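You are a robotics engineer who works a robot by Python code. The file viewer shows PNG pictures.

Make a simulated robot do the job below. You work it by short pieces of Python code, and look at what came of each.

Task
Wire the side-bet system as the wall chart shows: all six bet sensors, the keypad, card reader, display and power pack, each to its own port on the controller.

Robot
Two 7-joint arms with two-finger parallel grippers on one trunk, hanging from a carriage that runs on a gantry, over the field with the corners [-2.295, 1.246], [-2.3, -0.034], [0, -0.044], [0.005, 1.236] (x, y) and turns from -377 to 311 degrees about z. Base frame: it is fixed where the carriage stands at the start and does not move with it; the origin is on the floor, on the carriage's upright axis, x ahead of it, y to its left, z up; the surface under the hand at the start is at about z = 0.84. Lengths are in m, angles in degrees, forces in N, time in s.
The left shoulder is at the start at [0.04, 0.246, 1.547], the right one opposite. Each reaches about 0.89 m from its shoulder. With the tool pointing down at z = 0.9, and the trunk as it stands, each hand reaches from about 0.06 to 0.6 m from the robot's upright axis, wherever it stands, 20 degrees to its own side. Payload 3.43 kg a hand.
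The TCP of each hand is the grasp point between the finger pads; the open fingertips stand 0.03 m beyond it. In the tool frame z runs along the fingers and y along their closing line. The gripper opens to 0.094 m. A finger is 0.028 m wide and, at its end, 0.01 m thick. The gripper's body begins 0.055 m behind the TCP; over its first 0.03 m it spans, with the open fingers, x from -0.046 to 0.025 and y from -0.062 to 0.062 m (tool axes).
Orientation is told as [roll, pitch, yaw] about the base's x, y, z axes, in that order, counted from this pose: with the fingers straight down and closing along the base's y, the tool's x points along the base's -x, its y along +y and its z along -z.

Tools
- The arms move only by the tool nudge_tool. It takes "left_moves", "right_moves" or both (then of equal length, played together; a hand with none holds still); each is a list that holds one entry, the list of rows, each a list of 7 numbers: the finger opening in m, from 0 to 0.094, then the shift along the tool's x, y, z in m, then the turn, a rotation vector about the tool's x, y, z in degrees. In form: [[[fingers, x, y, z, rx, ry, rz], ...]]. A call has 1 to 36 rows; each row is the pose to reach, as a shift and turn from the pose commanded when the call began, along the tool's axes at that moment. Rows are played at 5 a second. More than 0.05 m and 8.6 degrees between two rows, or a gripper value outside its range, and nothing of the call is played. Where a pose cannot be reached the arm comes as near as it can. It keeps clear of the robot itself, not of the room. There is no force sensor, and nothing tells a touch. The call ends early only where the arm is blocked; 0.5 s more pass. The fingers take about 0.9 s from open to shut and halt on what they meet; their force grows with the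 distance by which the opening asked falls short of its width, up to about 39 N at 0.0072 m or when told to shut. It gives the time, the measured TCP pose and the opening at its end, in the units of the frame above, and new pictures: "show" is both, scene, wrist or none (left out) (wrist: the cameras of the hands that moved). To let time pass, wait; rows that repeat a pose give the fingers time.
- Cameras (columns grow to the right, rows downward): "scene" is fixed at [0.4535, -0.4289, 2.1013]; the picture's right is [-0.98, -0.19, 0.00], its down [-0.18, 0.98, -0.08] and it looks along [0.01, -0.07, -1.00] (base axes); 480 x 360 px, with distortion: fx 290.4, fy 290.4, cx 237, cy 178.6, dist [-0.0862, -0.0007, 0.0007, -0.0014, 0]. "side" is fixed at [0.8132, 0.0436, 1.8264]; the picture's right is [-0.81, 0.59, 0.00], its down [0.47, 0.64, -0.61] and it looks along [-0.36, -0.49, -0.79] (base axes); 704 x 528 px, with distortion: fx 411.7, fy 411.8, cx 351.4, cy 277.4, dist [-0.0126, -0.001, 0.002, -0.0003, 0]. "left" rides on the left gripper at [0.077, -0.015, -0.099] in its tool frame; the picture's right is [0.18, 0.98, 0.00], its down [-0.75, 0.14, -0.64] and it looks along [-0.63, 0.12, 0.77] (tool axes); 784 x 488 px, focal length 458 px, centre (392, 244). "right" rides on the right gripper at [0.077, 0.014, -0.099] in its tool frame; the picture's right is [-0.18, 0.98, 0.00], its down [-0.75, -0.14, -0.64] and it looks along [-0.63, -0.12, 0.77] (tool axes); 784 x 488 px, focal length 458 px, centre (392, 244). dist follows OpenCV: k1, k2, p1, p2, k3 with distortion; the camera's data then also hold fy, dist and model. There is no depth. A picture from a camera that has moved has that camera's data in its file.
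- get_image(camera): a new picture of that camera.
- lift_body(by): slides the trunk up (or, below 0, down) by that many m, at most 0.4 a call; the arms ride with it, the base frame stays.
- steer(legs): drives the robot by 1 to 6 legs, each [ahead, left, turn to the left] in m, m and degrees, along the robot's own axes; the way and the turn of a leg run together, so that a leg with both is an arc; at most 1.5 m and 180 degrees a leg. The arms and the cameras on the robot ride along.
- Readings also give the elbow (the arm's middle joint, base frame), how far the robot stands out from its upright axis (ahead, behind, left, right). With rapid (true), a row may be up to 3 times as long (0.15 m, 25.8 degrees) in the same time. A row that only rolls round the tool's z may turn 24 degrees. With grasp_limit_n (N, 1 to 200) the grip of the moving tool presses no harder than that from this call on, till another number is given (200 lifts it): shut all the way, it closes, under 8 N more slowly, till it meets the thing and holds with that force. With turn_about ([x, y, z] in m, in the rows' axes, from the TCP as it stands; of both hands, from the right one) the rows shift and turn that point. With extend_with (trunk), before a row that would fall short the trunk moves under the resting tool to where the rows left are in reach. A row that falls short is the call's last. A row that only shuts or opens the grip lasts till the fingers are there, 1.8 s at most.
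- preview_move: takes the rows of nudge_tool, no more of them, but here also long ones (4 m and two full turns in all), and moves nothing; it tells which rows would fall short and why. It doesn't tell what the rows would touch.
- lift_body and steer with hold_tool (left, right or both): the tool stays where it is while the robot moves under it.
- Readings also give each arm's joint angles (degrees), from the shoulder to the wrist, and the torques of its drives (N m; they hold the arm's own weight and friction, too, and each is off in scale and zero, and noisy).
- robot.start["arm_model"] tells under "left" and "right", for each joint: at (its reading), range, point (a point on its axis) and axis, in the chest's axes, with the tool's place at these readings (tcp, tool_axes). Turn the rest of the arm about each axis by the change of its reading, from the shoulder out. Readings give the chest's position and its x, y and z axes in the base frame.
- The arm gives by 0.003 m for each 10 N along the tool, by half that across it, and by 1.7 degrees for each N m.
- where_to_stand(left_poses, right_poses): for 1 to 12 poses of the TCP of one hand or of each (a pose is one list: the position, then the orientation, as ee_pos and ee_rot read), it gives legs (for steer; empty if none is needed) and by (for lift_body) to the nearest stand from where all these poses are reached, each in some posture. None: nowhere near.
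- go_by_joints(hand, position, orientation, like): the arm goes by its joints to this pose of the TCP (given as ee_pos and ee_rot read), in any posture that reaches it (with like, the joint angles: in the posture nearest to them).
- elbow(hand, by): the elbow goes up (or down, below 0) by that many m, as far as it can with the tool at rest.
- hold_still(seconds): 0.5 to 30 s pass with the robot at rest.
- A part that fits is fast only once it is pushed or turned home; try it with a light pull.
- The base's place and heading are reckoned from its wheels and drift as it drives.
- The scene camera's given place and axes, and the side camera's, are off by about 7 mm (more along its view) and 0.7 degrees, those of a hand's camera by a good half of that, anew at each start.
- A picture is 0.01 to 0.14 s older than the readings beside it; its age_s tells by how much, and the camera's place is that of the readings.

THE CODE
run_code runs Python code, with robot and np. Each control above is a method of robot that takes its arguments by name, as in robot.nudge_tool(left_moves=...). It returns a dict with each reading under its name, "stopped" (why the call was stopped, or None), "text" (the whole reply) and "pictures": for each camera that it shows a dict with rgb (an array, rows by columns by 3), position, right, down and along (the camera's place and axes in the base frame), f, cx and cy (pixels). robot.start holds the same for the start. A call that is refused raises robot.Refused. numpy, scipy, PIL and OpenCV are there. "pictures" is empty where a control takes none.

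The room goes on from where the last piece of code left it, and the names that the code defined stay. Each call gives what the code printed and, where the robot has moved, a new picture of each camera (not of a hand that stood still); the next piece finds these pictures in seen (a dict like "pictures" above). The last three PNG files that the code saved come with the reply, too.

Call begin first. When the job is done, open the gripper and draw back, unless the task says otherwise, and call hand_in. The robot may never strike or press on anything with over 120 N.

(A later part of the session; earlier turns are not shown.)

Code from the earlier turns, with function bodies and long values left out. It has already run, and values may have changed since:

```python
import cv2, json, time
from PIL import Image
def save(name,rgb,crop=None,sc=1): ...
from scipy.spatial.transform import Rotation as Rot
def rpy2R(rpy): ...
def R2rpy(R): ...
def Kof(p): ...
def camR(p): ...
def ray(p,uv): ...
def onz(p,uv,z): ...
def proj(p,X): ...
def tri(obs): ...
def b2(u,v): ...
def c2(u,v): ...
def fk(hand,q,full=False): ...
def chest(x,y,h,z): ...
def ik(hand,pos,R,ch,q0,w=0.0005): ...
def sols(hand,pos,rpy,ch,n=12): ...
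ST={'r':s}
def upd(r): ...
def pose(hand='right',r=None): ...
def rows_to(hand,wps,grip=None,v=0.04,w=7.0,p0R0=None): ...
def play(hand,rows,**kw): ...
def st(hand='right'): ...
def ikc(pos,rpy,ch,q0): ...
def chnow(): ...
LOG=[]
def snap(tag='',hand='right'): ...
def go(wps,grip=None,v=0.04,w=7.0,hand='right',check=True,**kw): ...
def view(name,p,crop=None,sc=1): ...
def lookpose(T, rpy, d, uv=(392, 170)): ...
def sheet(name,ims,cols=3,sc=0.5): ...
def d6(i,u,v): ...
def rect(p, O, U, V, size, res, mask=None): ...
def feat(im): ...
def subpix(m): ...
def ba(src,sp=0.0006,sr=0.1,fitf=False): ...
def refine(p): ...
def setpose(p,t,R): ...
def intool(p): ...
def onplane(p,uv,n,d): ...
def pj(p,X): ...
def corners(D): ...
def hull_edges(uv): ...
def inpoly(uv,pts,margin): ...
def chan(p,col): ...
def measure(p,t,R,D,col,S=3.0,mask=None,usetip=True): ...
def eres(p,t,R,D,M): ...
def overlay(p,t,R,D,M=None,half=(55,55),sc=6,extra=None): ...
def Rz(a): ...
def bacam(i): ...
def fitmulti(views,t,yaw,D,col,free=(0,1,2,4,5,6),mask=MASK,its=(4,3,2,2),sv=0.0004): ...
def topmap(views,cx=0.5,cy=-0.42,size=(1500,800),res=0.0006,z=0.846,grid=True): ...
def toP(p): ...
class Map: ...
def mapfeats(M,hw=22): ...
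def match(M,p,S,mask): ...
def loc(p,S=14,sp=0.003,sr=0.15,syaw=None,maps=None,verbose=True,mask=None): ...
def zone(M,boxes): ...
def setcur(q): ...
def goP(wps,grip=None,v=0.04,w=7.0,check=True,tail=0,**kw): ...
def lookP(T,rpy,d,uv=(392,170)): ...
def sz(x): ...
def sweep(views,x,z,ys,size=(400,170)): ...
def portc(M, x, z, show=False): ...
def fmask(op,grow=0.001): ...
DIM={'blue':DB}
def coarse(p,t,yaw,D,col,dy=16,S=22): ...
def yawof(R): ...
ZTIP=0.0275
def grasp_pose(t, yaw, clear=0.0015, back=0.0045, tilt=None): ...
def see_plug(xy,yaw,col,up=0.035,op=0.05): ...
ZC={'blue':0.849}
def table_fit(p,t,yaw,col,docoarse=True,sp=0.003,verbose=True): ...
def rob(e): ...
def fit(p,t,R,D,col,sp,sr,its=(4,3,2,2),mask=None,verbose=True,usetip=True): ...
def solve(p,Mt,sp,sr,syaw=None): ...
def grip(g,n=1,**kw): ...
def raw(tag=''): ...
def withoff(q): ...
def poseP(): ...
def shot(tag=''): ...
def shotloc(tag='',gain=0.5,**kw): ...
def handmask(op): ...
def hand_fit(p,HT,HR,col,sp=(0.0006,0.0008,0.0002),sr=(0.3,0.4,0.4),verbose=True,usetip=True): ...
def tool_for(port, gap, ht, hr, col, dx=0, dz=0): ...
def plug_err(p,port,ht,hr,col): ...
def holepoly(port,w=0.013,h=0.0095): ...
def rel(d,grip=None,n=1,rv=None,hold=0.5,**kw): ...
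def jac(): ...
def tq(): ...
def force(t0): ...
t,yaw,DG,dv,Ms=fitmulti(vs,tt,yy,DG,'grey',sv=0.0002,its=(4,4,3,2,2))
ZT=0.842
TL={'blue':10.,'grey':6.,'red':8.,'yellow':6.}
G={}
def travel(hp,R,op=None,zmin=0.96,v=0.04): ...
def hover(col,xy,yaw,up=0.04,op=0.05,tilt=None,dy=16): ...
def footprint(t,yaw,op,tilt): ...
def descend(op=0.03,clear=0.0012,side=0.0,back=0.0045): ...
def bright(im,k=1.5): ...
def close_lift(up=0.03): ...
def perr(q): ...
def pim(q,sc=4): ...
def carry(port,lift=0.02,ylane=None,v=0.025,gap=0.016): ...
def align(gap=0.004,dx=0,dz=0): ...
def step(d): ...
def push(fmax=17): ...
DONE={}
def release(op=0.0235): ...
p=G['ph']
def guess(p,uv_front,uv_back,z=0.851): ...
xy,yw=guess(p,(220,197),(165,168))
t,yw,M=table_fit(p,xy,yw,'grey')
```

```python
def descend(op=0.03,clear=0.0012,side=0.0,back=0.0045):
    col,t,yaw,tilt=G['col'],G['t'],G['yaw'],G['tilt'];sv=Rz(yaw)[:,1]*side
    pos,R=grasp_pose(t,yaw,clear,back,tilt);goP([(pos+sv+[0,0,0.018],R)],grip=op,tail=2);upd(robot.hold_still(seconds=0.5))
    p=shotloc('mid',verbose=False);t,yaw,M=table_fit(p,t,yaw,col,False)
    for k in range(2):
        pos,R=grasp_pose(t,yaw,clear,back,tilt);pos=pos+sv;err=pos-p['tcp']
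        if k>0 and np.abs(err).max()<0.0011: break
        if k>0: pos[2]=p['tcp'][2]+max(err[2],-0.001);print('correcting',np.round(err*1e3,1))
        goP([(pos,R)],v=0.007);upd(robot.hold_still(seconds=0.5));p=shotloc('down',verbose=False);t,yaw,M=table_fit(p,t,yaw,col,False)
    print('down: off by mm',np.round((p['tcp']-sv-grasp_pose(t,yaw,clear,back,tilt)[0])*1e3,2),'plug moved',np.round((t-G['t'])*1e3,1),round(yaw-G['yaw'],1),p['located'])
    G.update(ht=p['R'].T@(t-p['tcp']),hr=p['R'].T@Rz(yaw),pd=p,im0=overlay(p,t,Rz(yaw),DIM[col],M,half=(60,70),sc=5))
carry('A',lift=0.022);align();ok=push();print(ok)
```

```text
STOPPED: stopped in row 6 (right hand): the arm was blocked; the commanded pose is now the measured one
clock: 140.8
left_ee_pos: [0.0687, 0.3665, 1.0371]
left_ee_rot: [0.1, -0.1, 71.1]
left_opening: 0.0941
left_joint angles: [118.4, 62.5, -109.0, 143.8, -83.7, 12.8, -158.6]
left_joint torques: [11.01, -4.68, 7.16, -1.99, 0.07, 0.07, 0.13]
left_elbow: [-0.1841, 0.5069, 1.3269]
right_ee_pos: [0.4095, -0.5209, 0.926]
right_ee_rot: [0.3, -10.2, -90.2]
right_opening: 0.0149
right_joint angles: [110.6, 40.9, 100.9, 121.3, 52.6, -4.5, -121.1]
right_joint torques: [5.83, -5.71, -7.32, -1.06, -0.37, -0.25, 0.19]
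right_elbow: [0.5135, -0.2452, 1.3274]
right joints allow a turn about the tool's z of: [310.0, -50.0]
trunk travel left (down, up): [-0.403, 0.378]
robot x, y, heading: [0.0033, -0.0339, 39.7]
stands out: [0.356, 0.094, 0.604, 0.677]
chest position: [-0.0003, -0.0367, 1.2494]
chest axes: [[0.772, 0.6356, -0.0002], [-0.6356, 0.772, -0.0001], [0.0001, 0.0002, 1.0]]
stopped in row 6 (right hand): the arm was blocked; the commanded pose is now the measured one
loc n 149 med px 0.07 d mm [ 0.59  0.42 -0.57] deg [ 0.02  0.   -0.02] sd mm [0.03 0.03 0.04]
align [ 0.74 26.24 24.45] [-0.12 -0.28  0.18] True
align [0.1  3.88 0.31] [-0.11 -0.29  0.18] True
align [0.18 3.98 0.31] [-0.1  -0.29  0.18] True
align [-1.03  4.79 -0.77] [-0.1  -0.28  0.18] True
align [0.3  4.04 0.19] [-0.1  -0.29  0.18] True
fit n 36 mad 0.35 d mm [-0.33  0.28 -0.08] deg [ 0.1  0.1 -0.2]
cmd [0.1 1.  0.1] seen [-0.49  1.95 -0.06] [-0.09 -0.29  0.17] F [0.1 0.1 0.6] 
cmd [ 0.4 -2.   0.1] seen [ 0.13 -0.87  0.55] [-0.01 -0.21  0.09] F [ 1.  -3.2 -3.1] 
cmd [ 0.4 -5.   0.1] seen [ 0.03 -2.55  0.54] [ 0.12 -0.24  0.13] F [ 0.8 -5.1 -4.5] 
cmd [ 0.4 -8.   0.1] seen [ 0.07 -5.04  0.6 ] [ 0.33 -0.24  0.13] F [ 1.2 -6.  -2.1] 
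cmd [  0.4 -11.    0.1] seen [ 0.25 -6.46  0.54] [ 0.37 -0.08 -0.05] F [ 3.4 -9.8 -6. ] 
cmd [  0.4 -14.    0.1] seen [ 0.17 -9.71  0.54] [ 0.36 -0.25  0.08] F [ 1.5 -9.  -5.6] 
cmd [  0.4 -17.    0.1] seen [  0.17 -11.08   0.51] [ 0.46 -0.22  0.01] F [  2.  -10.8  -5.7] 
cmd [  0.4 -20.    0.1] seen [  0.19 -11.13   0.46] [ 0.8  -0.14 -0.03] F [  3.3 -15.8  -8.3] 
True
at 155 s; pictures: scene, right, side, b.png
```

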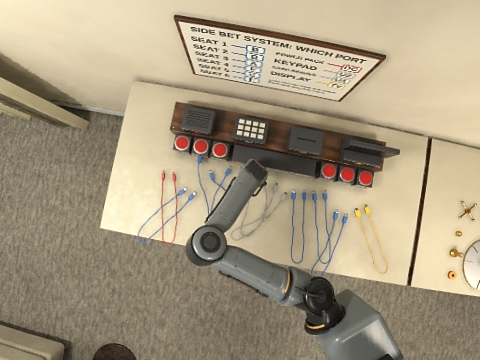

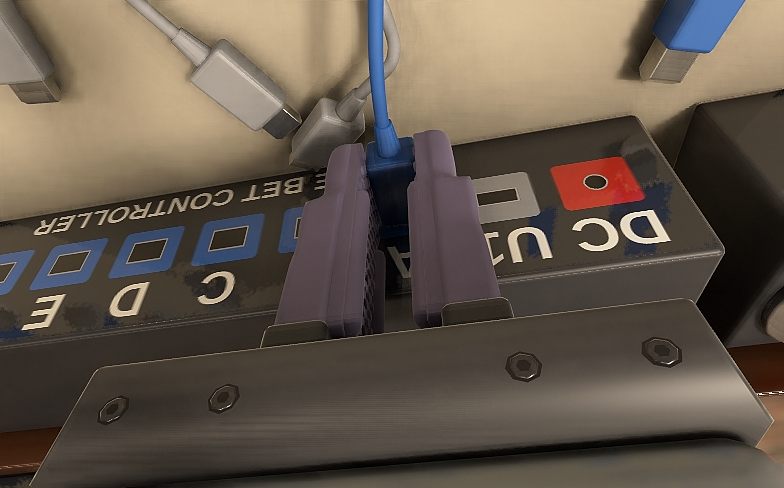

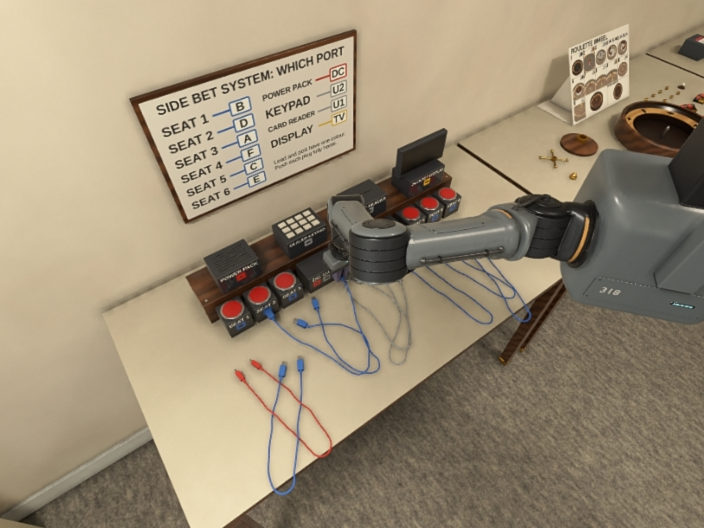

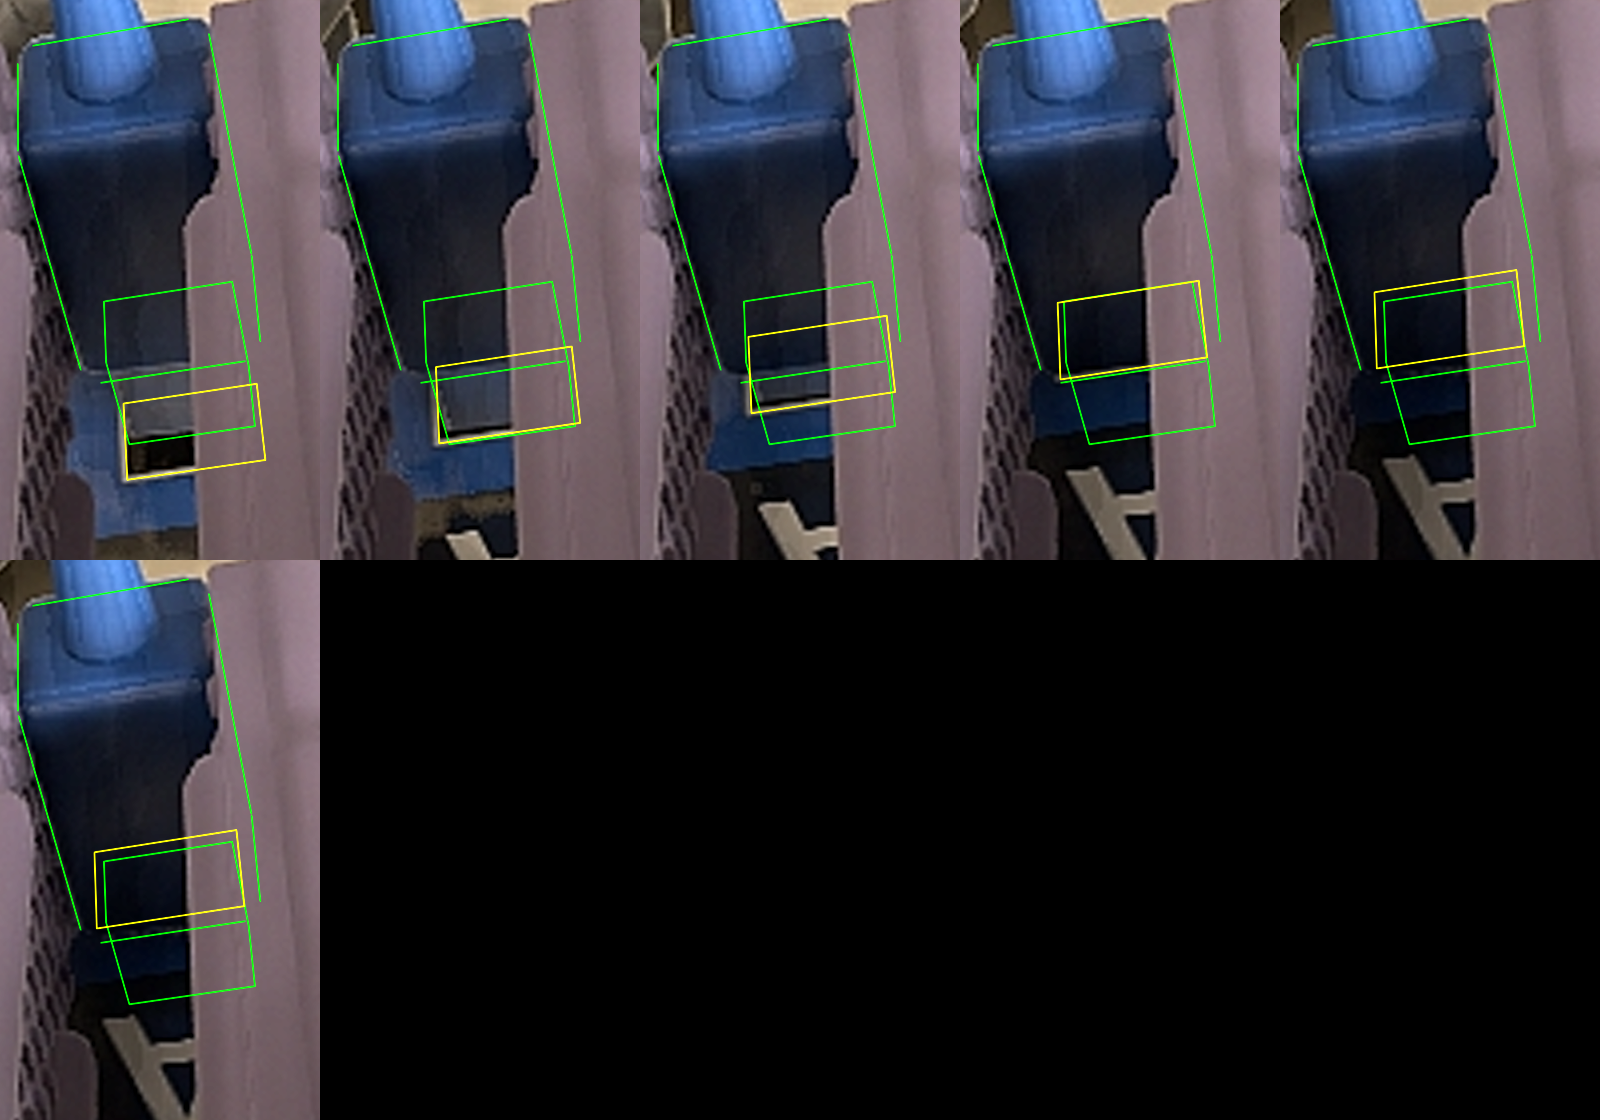

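```python
idx=[i for i,p in enumerate(LOG) if p['tag']=='hover'][-1]
for i in range(idx,len(LOG)):
    q=toP(refine(LOG[i]));print(i,LOG[i]['tag'],q['tcp'],LOG[i]['open'])
ims=[]
for i in(idx+1,idx+2,idx+4,idx+5,idx+6,idx+7):
    ims.append(bright(LOG[i]['rgb'][0:350,190:590],1.3))
sheet('a.png',ims,3,1.3)
```

```text
73 hover [ 0.4696 -0.5163  0.9273] 0.0498
74 mid [ 0.4679 -0.5123  0.8909] 0.0249
75 down [ 0.4696 -0.5142  0.8747] 0.0251
76 down [ 0.4702 -0.5142  0.875 ] 0.0253
77 down [ 0.4709 -0.5148  0.8735] 0.0257
78 lift [ 0.473  -0.5123  0.9106] 0.0152
79 al [ 0.4098 -0.5211  0.9263] 0.0149
80 al [ 0.4092 -0.5429  0.9017] 0.0149
81 al [ 0.4092 -0.5429  0.9017] 0.0149
82 al [ 0.4082 -0.5425  0.9007] 0.0149
83 al [ 0.4099 -0.5424  0.9022] 0.0149
84 in [ 0.4093 -0.5453  0.9018] 0.0149
85 in [ 0.4099 -0.5479  0.9025] 0.0148
86 in [ 0.4099 -0.5491  0.9023] 0.0148
87 in [ 0.4094 -0.5522  0.9019] 0.0148
88 in [ 0.4097 -0.5544  0.9034] 0.0148
89 in [ 0.4099 -0.5568  0.9023] 0.0148
90 in [ 0.4092 -0.5588  0.9024] 0.0148
91 in [ 0.4094 -0.5593  0.9025] 0.0148
at 155 s; pictures: a.png
```

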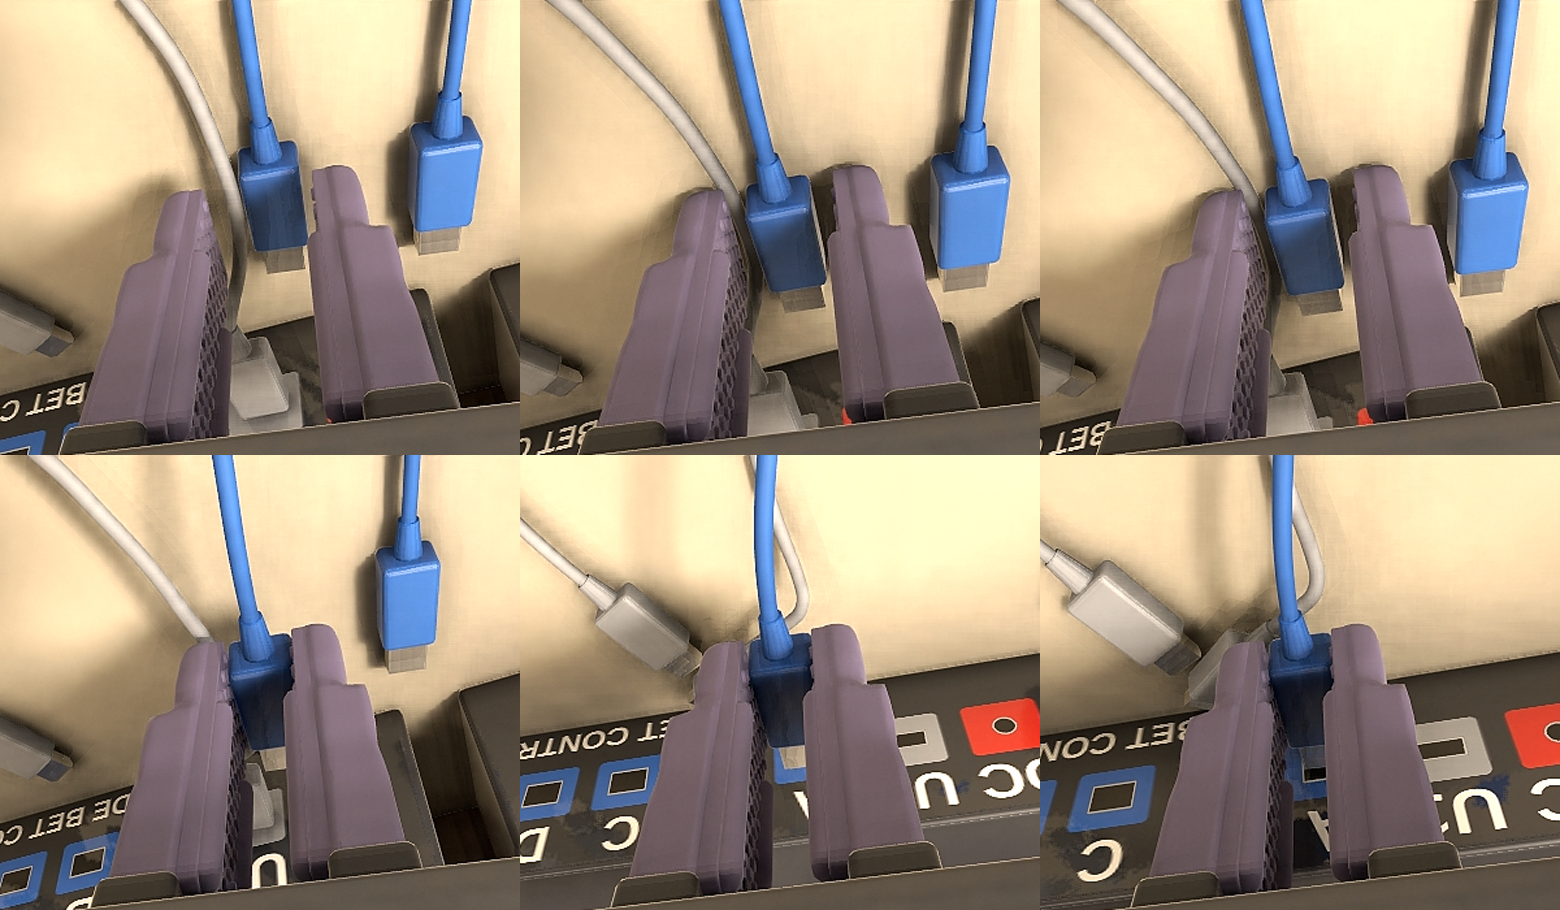

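```python
DONE.pop('U1');print(release())
V1=[]
goP([([0.42,-0.50,0.99],[0,-5,-90])],grip=0.03);goP([([0.42,-0.48,1.02],[0,5,-90])],grip=0.094);V1.append(shotloc('sv'))
goP([([0.45,-0.40,1.05],[0,10,-90])]);V1.append(shotloc('sv'))
goP([([0.38,-0.42,1.05],[0,10,-100])]);V1.append(shotloc('sv'))
sheet('a.png',[p['rgb'][::-1,::-1] for p in V1],2,1)
```

```text
cmd [ 0.4 -8.8  0.1] seen [  0.18 -11.06   0.59] [-0.31 -0.28  0.14] F [ 0.2  2.1 -1.4] 
cmd [  0.4 -10.8   0.1] seen [  0.18 -11.05   0.56] [-0.15 -0.23  0.1 ] F [ 1.1 -1.6 -2.9] 
loc n 171 med px 0.08 d mm [-0.17 -0.12 -0.17] deg [-0.08  0.    0.05] sd mm [0.02 0.03 0.02]
True
loc n 135 med px 0.06 d mm [-1.   -0.71  0.8 ] deg [ 0.08 -0.07  0.  ] sd mm [0.07 0.12 0.09]
loc n 45 med px 0.04 d mm [ 0.34 -0.47  0.02] deg [ 0.01 -0.08 -0.02] sd mm [0.4  0.39 0.39]
loc n 112 med px 0.07 d mm [-0.46 -0.68 -0.35] deg [0.02 0.02 0.06] sd mm [0.16 0.22 0.18]
at 165 s; pictures: scene, right, side, c.png, a.png
```

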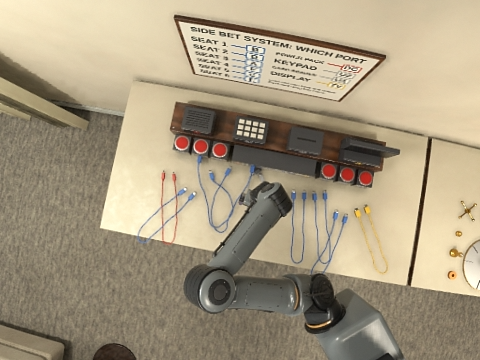

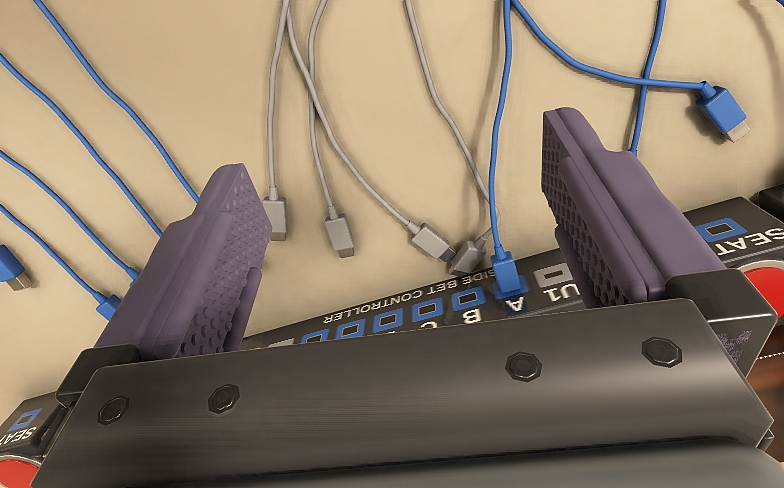

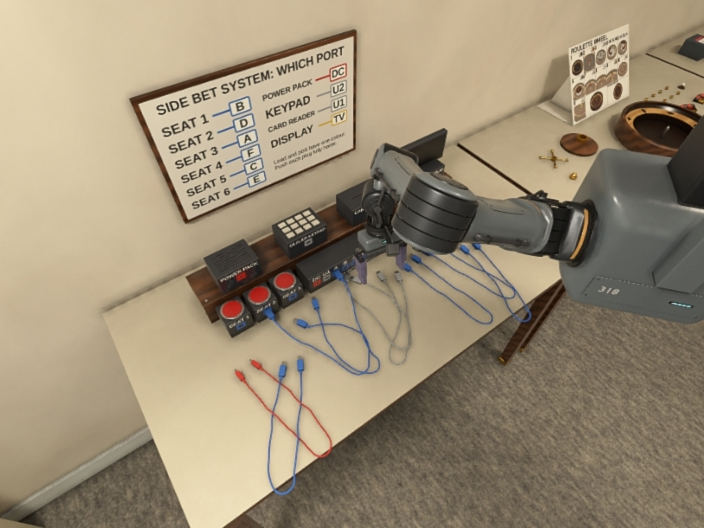

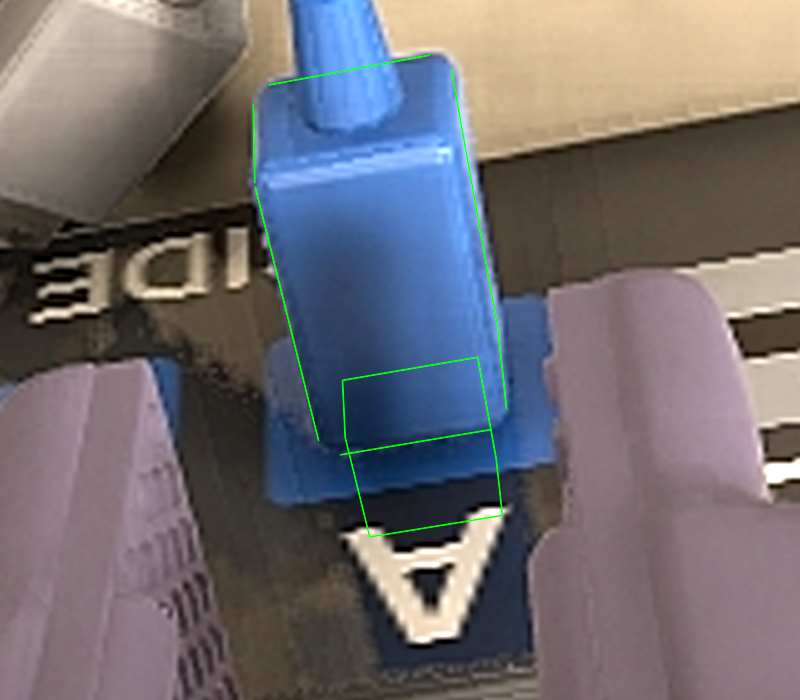

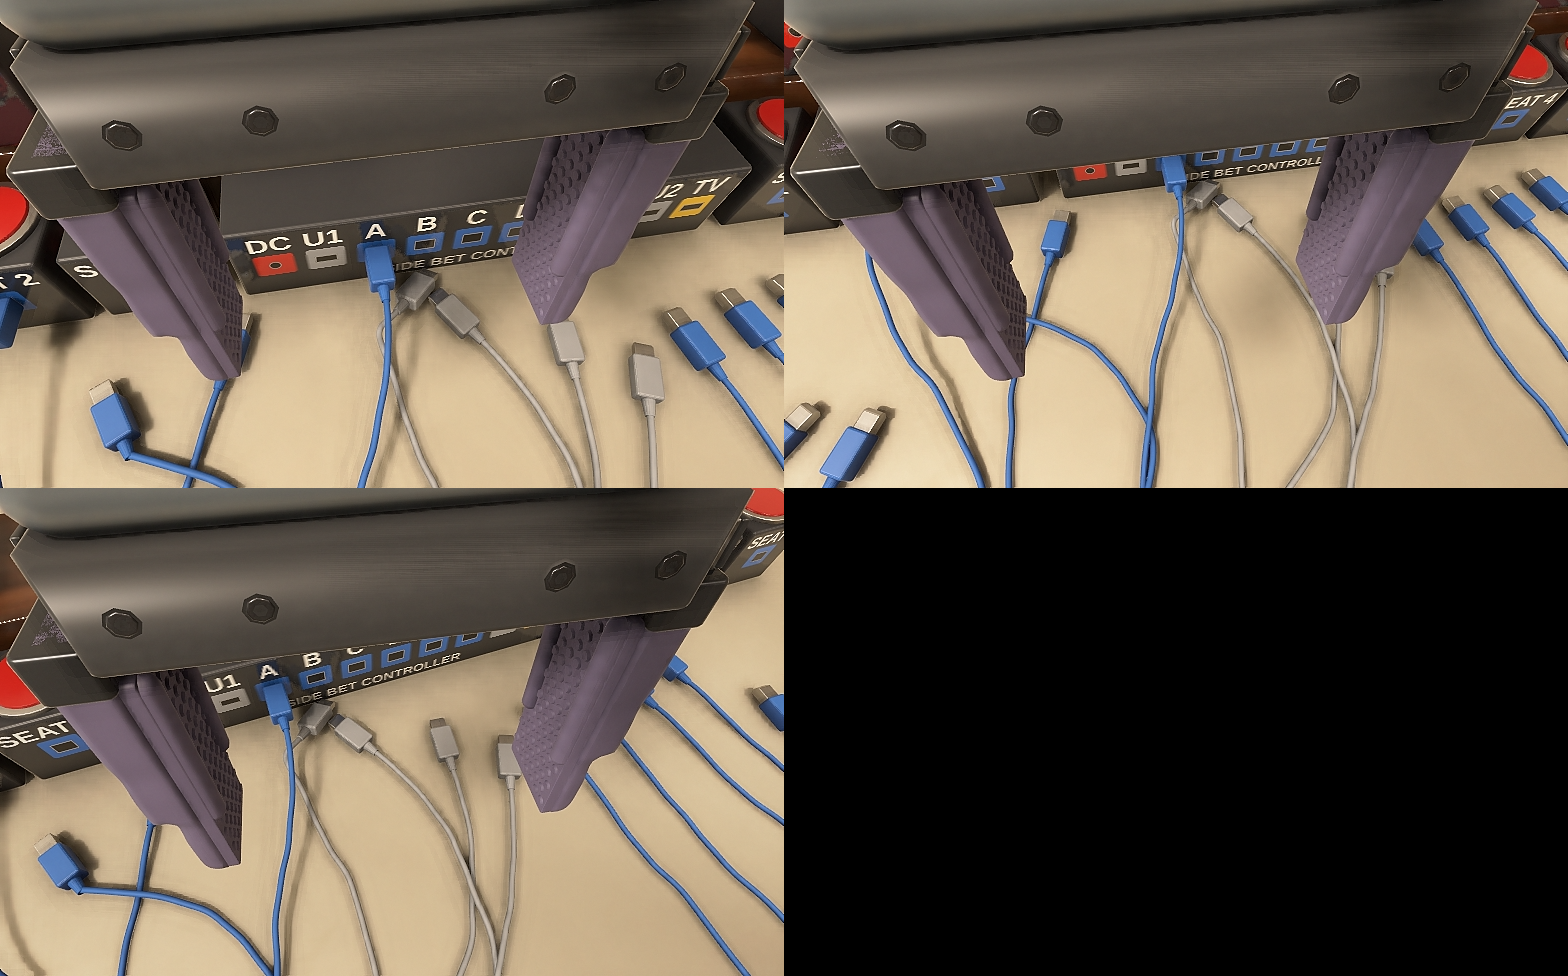

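```python
sheet('b.png',[V1[0]['rgb'][130:260,300:440][::-1,::-1],V1[2]['rgb'][190:320,400:540][::-1,::-1]],2,5)
Image.fromarray(topmap(V1,cx=0.42,cy=-0.46,size=(1300,800),res=0.00035)).save('a.png')
```

```text
at 165 s; pictures: b.png, a.png
```

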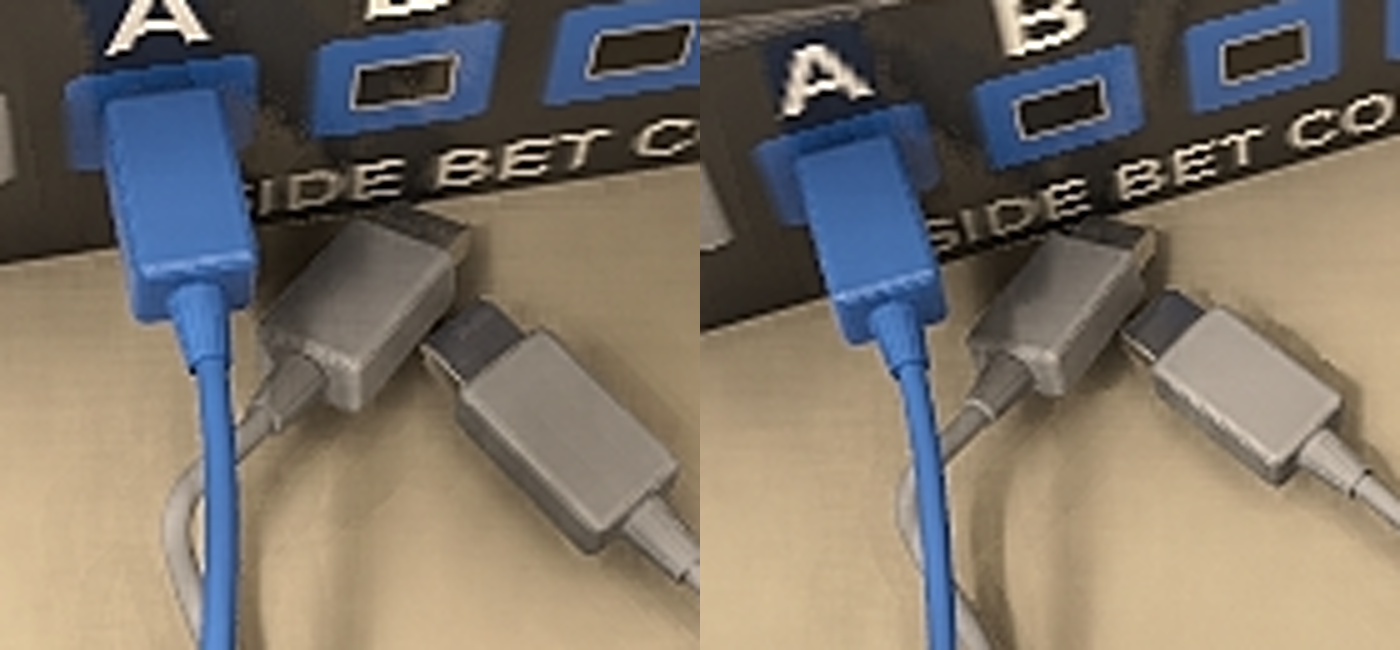

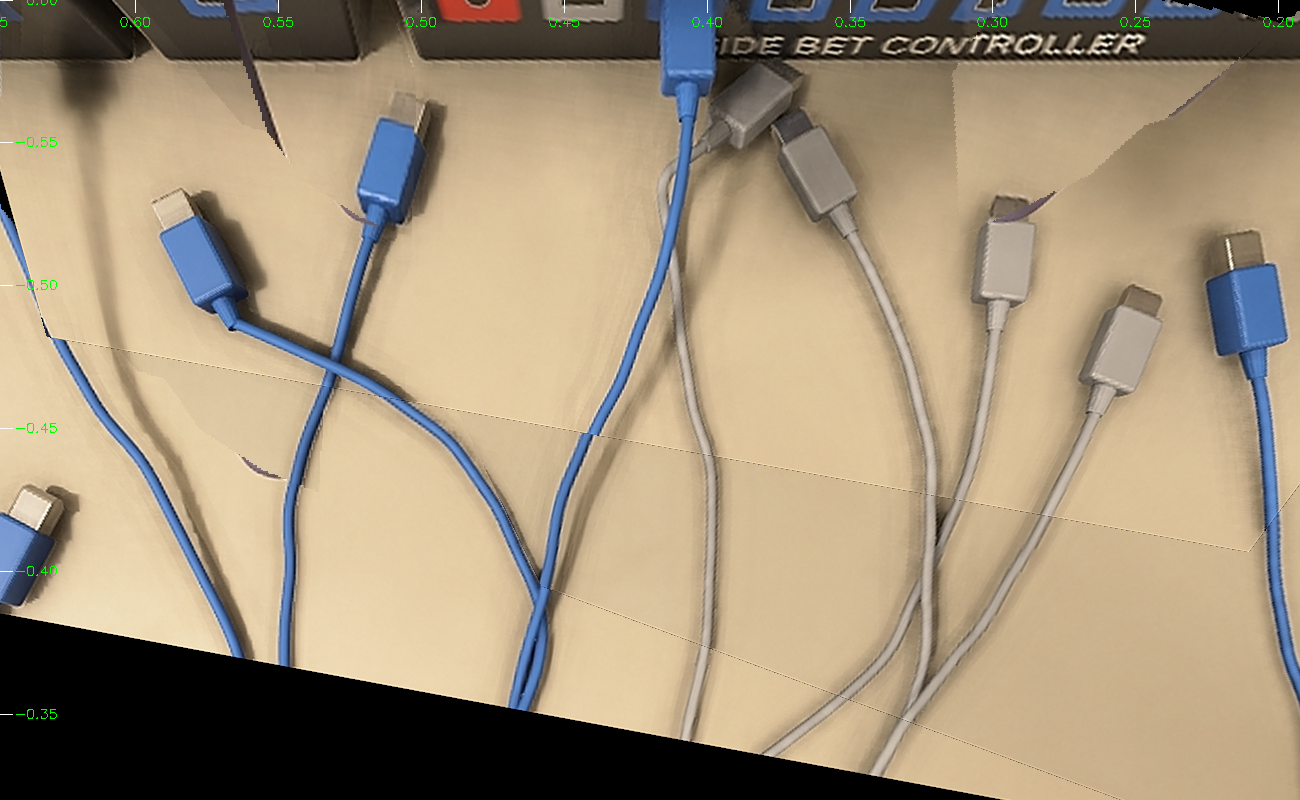

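```python
R=rpy2R([0,0,-90]);tg=np.array([0.3985,-0.415,ZT+0.0006+ZTIP])
goP([(tg+[0,0,0.07],R)],grip=0.022,tail=2);upd(robot.hold_still(seconds=0.5));p=shot('cab')
def marks(p,polys,sc=1.5):
    im=cv2.resize(p['rgb'],None,fx=sc,fy=sc,interpolation=cv2.INTER_CUBIC)
    for poly in polys: cv2.polylines(im,[np.round((pj(p,poly)[0]+0.5)*sc-0.5).astype(np.int32)],True,(255,255,0),1)
    return im
def fp(pos,R,op): return [pos+np.array([[a*0.0135,sg*(op/2+b),ZTIP] for a,b in((1,0),(1,0.009),(-1,0.009),(-1,0))])@R.T for sg in(-1,1)]
goP([(tg+[0,0,0.02],R)],v=0.02);upd(robot.hold_still(seconds=0.5));p=shot('cab');save('a.png',marks(p,fp(tg,R,0.022)))
```

```text
at 168 s; pictures: scene, right, side, a.png
```

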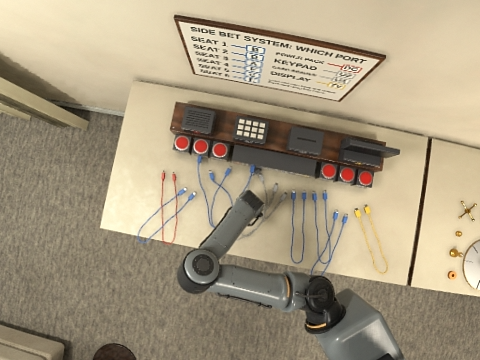

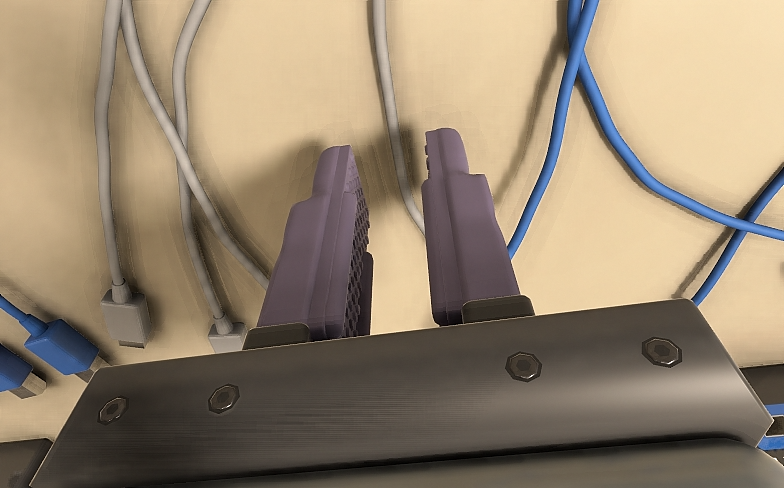

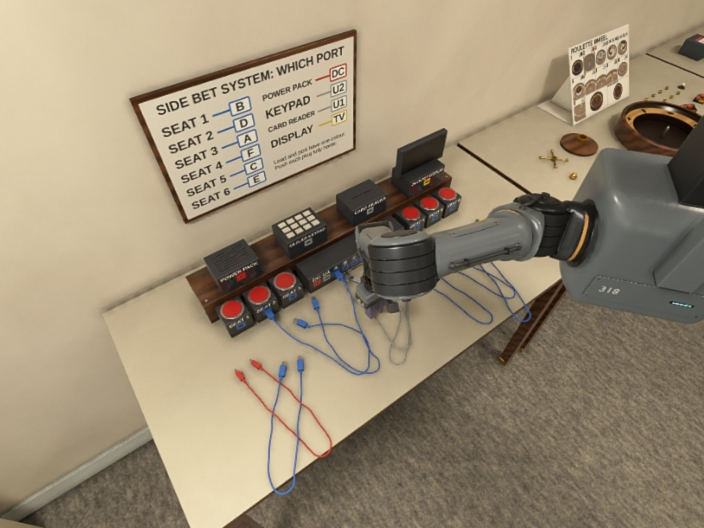

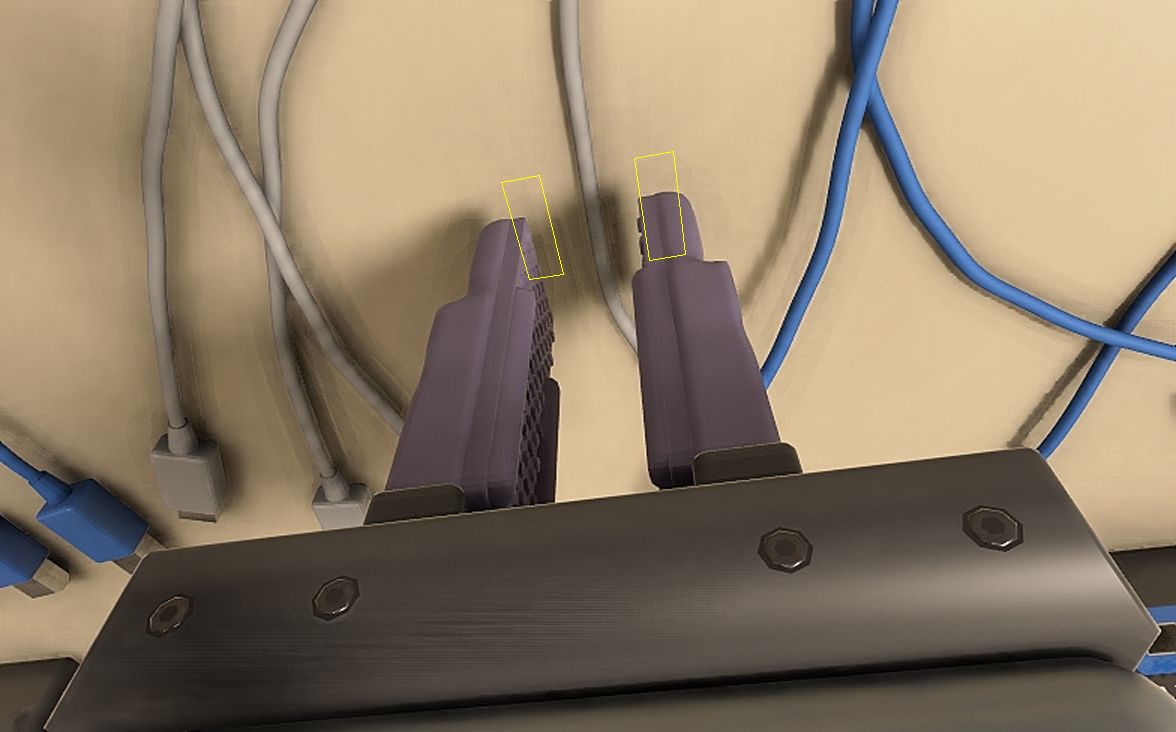

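```python
goP([(tg,R)],v=0.007);grip(0.0,grasp_limit_n=8);st()
goP([(tg+[0,0.003,0.004],R),(tg+[0.0,0.085,0.004],R)],v=0.012);upd(robot.hold_still(seconds=0.5));p=shot('drag');st()
grip(0.015);rel([0,0,0.06],n=3)
goP([([0.395,-0.44,0.96],[0,0,-90])],grip=0.07);p=shotloc('look');save('a.png',p['rgb'][:350,150:650][::-1,::-1],sc=2.5)
```

```text
right t 170.7 pos [0.3992, -0.4137, 0.8713] rot [0.0, -0.2, -90.4] open 0.0031 q [111.0, 39.1, 115.6, 128.1, 48.7, -9.1, -120.1] base [0.0033, -0.0339, 39.7] chest [0.0004, -0.0357, 1.2519]
right t 173.4 pos [0.4014, -0.3274, 0.8736] rot [0.0, -0.2, -90.4] open 0.0038 q [113.3, 27.1, 124.3, 137.2, 42.5, -14.5, -111.3] base [0.0033, -0.0339, 39.7] chest [-0.0002, -0.0361, 1.2486]
loc n 40 med px 0.03 d mm [ 0.23 -0.72  0.56] deg [-0.02  0.06  0.07] sd mm [0.21 0.18 0.26]
at 177 s; pictures: scene, right, side, a.png
```

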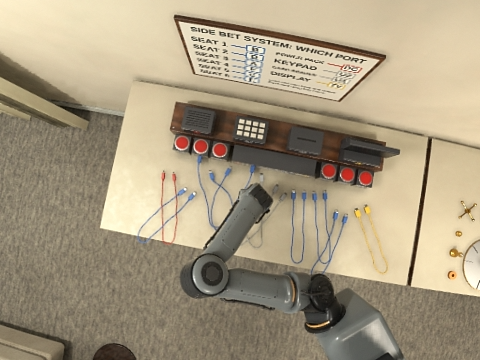

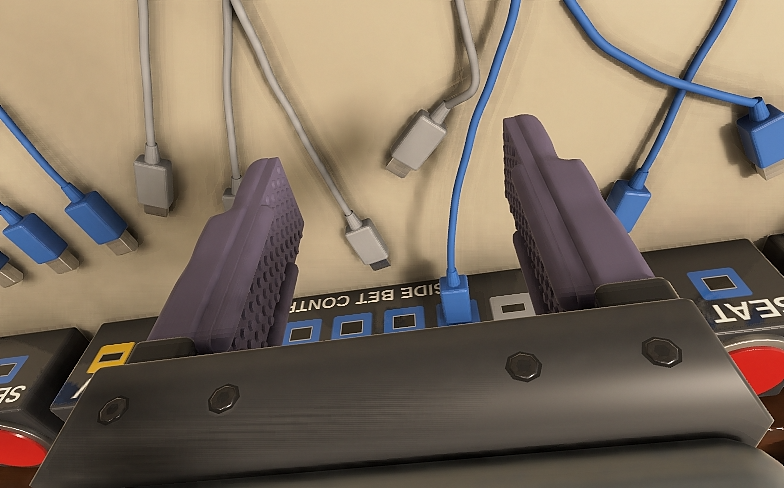

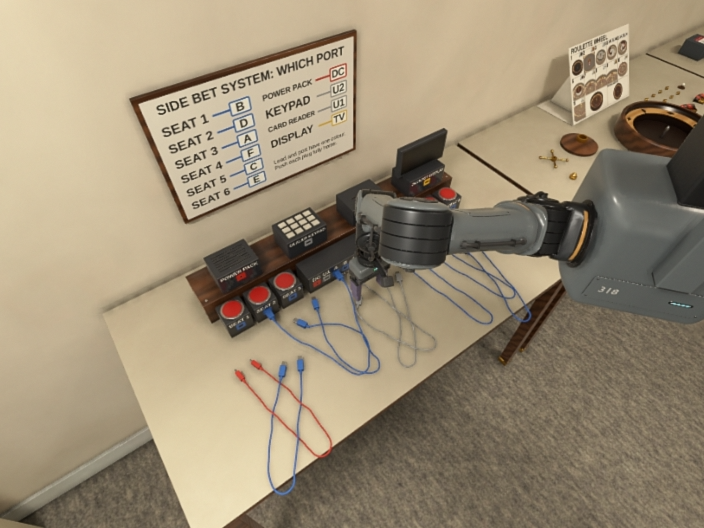

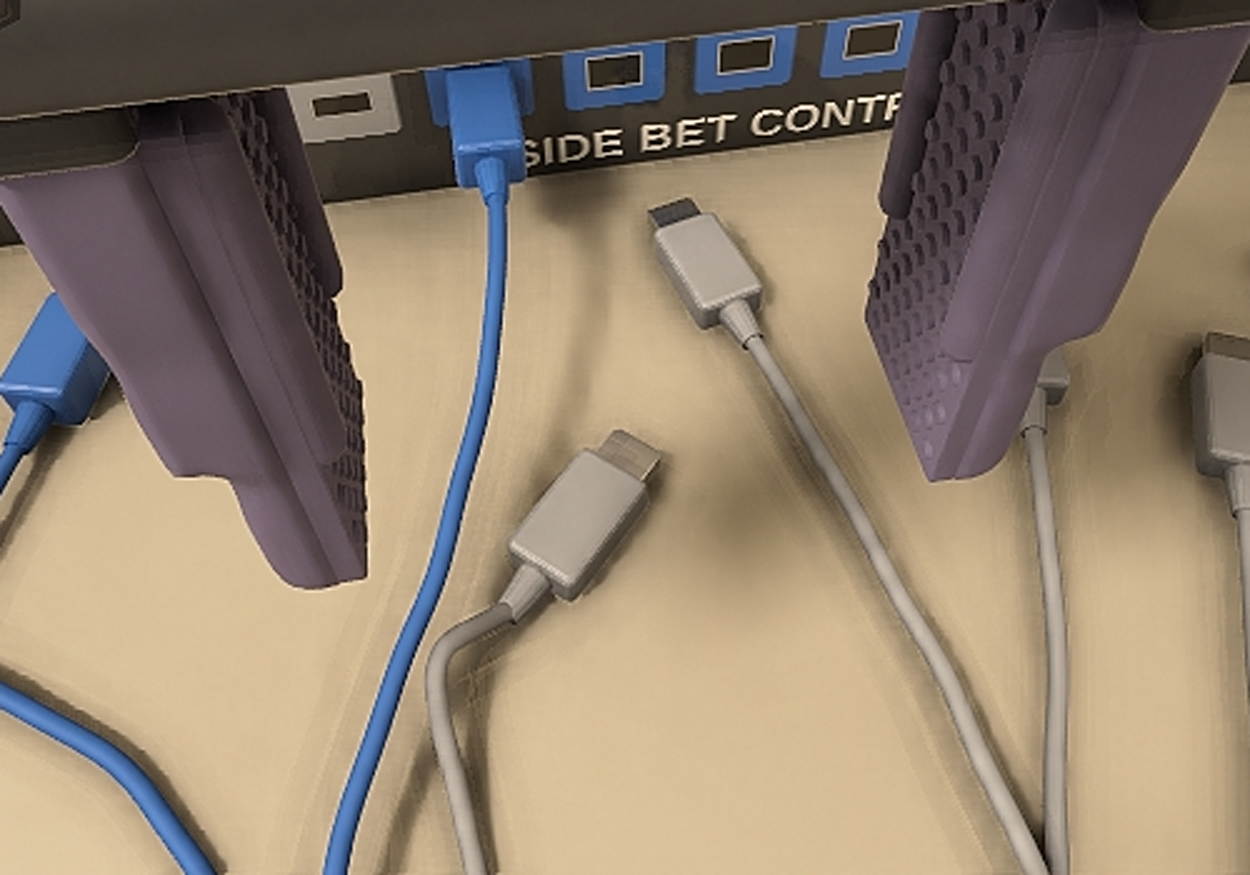

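```python
WID={'blue':0.0148,'grey':0.0157}
def hover(col,xy,yaw,up=0.048,op=0.028,tilt=None,zmin=0.96):
    tilt=TL[col] if tilt is None else tilt
    t=np.array([*xy,ZC[col]]);pos,R=grasp_pose(t,yaw,tilt=tilt);travel(pos+[0,0,up],R,op,zmin);upd(robot.hold_still(seconds=0.5))
    p=shotloc('hover');t,yaw,M=table_fit(p,t,yaw,col);print('plug',t,round(yaw,1))
    G.update(col=col,t=t,yaw=yaw,tilt=tilt,ph=p,op=op,up=up)
    save('a.png',overlay(p,t,Rz(yaw),DIM[col],M,half=(130,90),sc=4,extra=footprint(t,yaw,op,tilt)))
def tomid(clear=0.0012,side=0.0,back=0.0045,h=0.016):
    col,t,yaw,tilt=G['col'],G['t'],G['yaw'],G['tilt'];sv=Rz(yaw)[:,1]*side;G.update(gp=(clear,side,back))
    pos,R=grasp_pose(t,yaw,clear,back,tilt);z=poseP()[0][2];goP([([*(pos+sv)[:2],z],R),(pos+sv+[0,0,h],R)],v=0.012);upd(robot.hold_still(seconds=0.5))
    p=shotloc('mid',verbose=False);t,yaw,M=table_fit(p,t,yaw,col,False);print('plug moved',np.round((t-G['t'])*1e3,1),round(yaw-G['yaw'],1));G.update(t=t,yaw=yaw,pm=p)
    save('a.png',overlay(p,t,Rz(yaw),DIM[col],M,half=(130,90),sc=4,extra=footprint(t,yaw,G['op'],tilt)))
def down():
    col,t,yaw,tilt=G['col'],G['t'],G['yaw'],G['tilt'];clear,side,back=G['gp'];sv=Rz(yaw)[:,1]*side;p=G['pm']
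    for k in range(2):
        pos,R=grasp_pose(t,yaw,clear,back,tilt);pos=pos+sv;err=pos-p['tcp']
        if k>0 and np.abs(err).max()<0.0011: break
        if k>0: pos[2]=p['tcp'][2]+max(err[2],-0.001);print('correcting',np.round(err*1e3,1))
        goP([(pos,R)],v=0.007);upd(robot.hold_still(seconds=0.5));p=shotloc('down',verbose=False);t,yaw,M=table_fit(p,t,yaw,col,False)
    off=p['tcp']-sv-grasp_pose(t,yaw,clear,back,tilt)[0]
    print('down: off by mm',np.round(off*1e3,2),'plug moved',np.round((t-G['t'])*1e3,1),round(yaw-G['yaw'],1),p['located'])
    G.update(ht=p['R'].T@(t-p['tcp']),hr=p['R'].T@Rz(yaw),pd=p,im0=overlay(p,t,Rz(yaw),DIM[col],M,half=(60,70),sc=5))
    if off[2]>0.0014: save('a.png',G['im0']);raise RuntimeError('hand stays high')
def close_lift(up=0.03):
    col=G['col'];grip(0.0,grasp_limit_n=12);grip(0.0,3,grasp_limit_n=200);o=ST['r']['right_opening'];print('opening',o)
    if col in WID and abs(o-WID[col])>0.0005: raise RuntimeError('odd width')
    rel([0,0,up],n=3);p=shotloc('lift')
    ht=G['ht'].copy();ht[1]=-0.0005;hr=G['hr'];tl=np.arctan2(hr[2,0],-hr[0,0]);hr=Rot.from_euler('y',tl).as_matrix()@np.diag([-1.,1,-1])
    ht,hr,M=hand_fit(p,ht,hr,col,sp=(0.0006,0.0004,0.0002),sr=(0.2,0.4,0.2));print('in hand',ht,'pitch',np.degrees(tl).round(2))
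    G.update(ht=ht,hr=hr,pl=p)
    sheet('a.png',[G['im0'],overlay(intool(p),ht,hr,DIM[col],M,half=(60,70),sc=5)],2,1)
def upd(r):
    ST['r']=r
    if r.get('stopped'): print(r['text']);raise RuntimeError('STOPPED: '+r['stopped'])
    return r
plook=p
xy,yw=guess(p,(402,163),(432,118));print(xy,yw)
hover('grey',xy,yw,op=0.026)
for q in(plook,G['ph']):
    t,R,M=fit(q,G['t'],Rz(G['yaw']),DG,'grey',[0.003,0.003,0.003],[10,10,5]);print(t,Rot.from_matrix(R).as_euler('ZYX',degrees=True))
```

```text
[ 0.3926 -0.4862] -130.38092434200092
loc n 48 med px 0.04 d mm [ 0.85  0.97 -0.74] deg [ 0.06  0.03 -0.06] sd mm [0.08 0.11 0.14]
fit n 114 mad 0.21 d mm [ 0.06 -0.15  0.  ] deg [ 0.   0.  -0.8]
plug [ 0.3929 -0.4868  0.8471] -135.1
fit n 84 mad 0.11 d mm [ 1.58  0.89 -2.03] deg [7.4 2.1 0.8]
[ 0.3924 -0.4885  0.8451] [-134.2033    2.086     7.4646]
fit n 105 mad 0.19 d mm [0.05 0.09 0.25] deg [ 2.7  3.  -0. ]
[ 0.393  -0.4869  0.8474] [-135.0905    2.9641    2.6905]
at 180 s; pictures: scene, right, side, a.png
```

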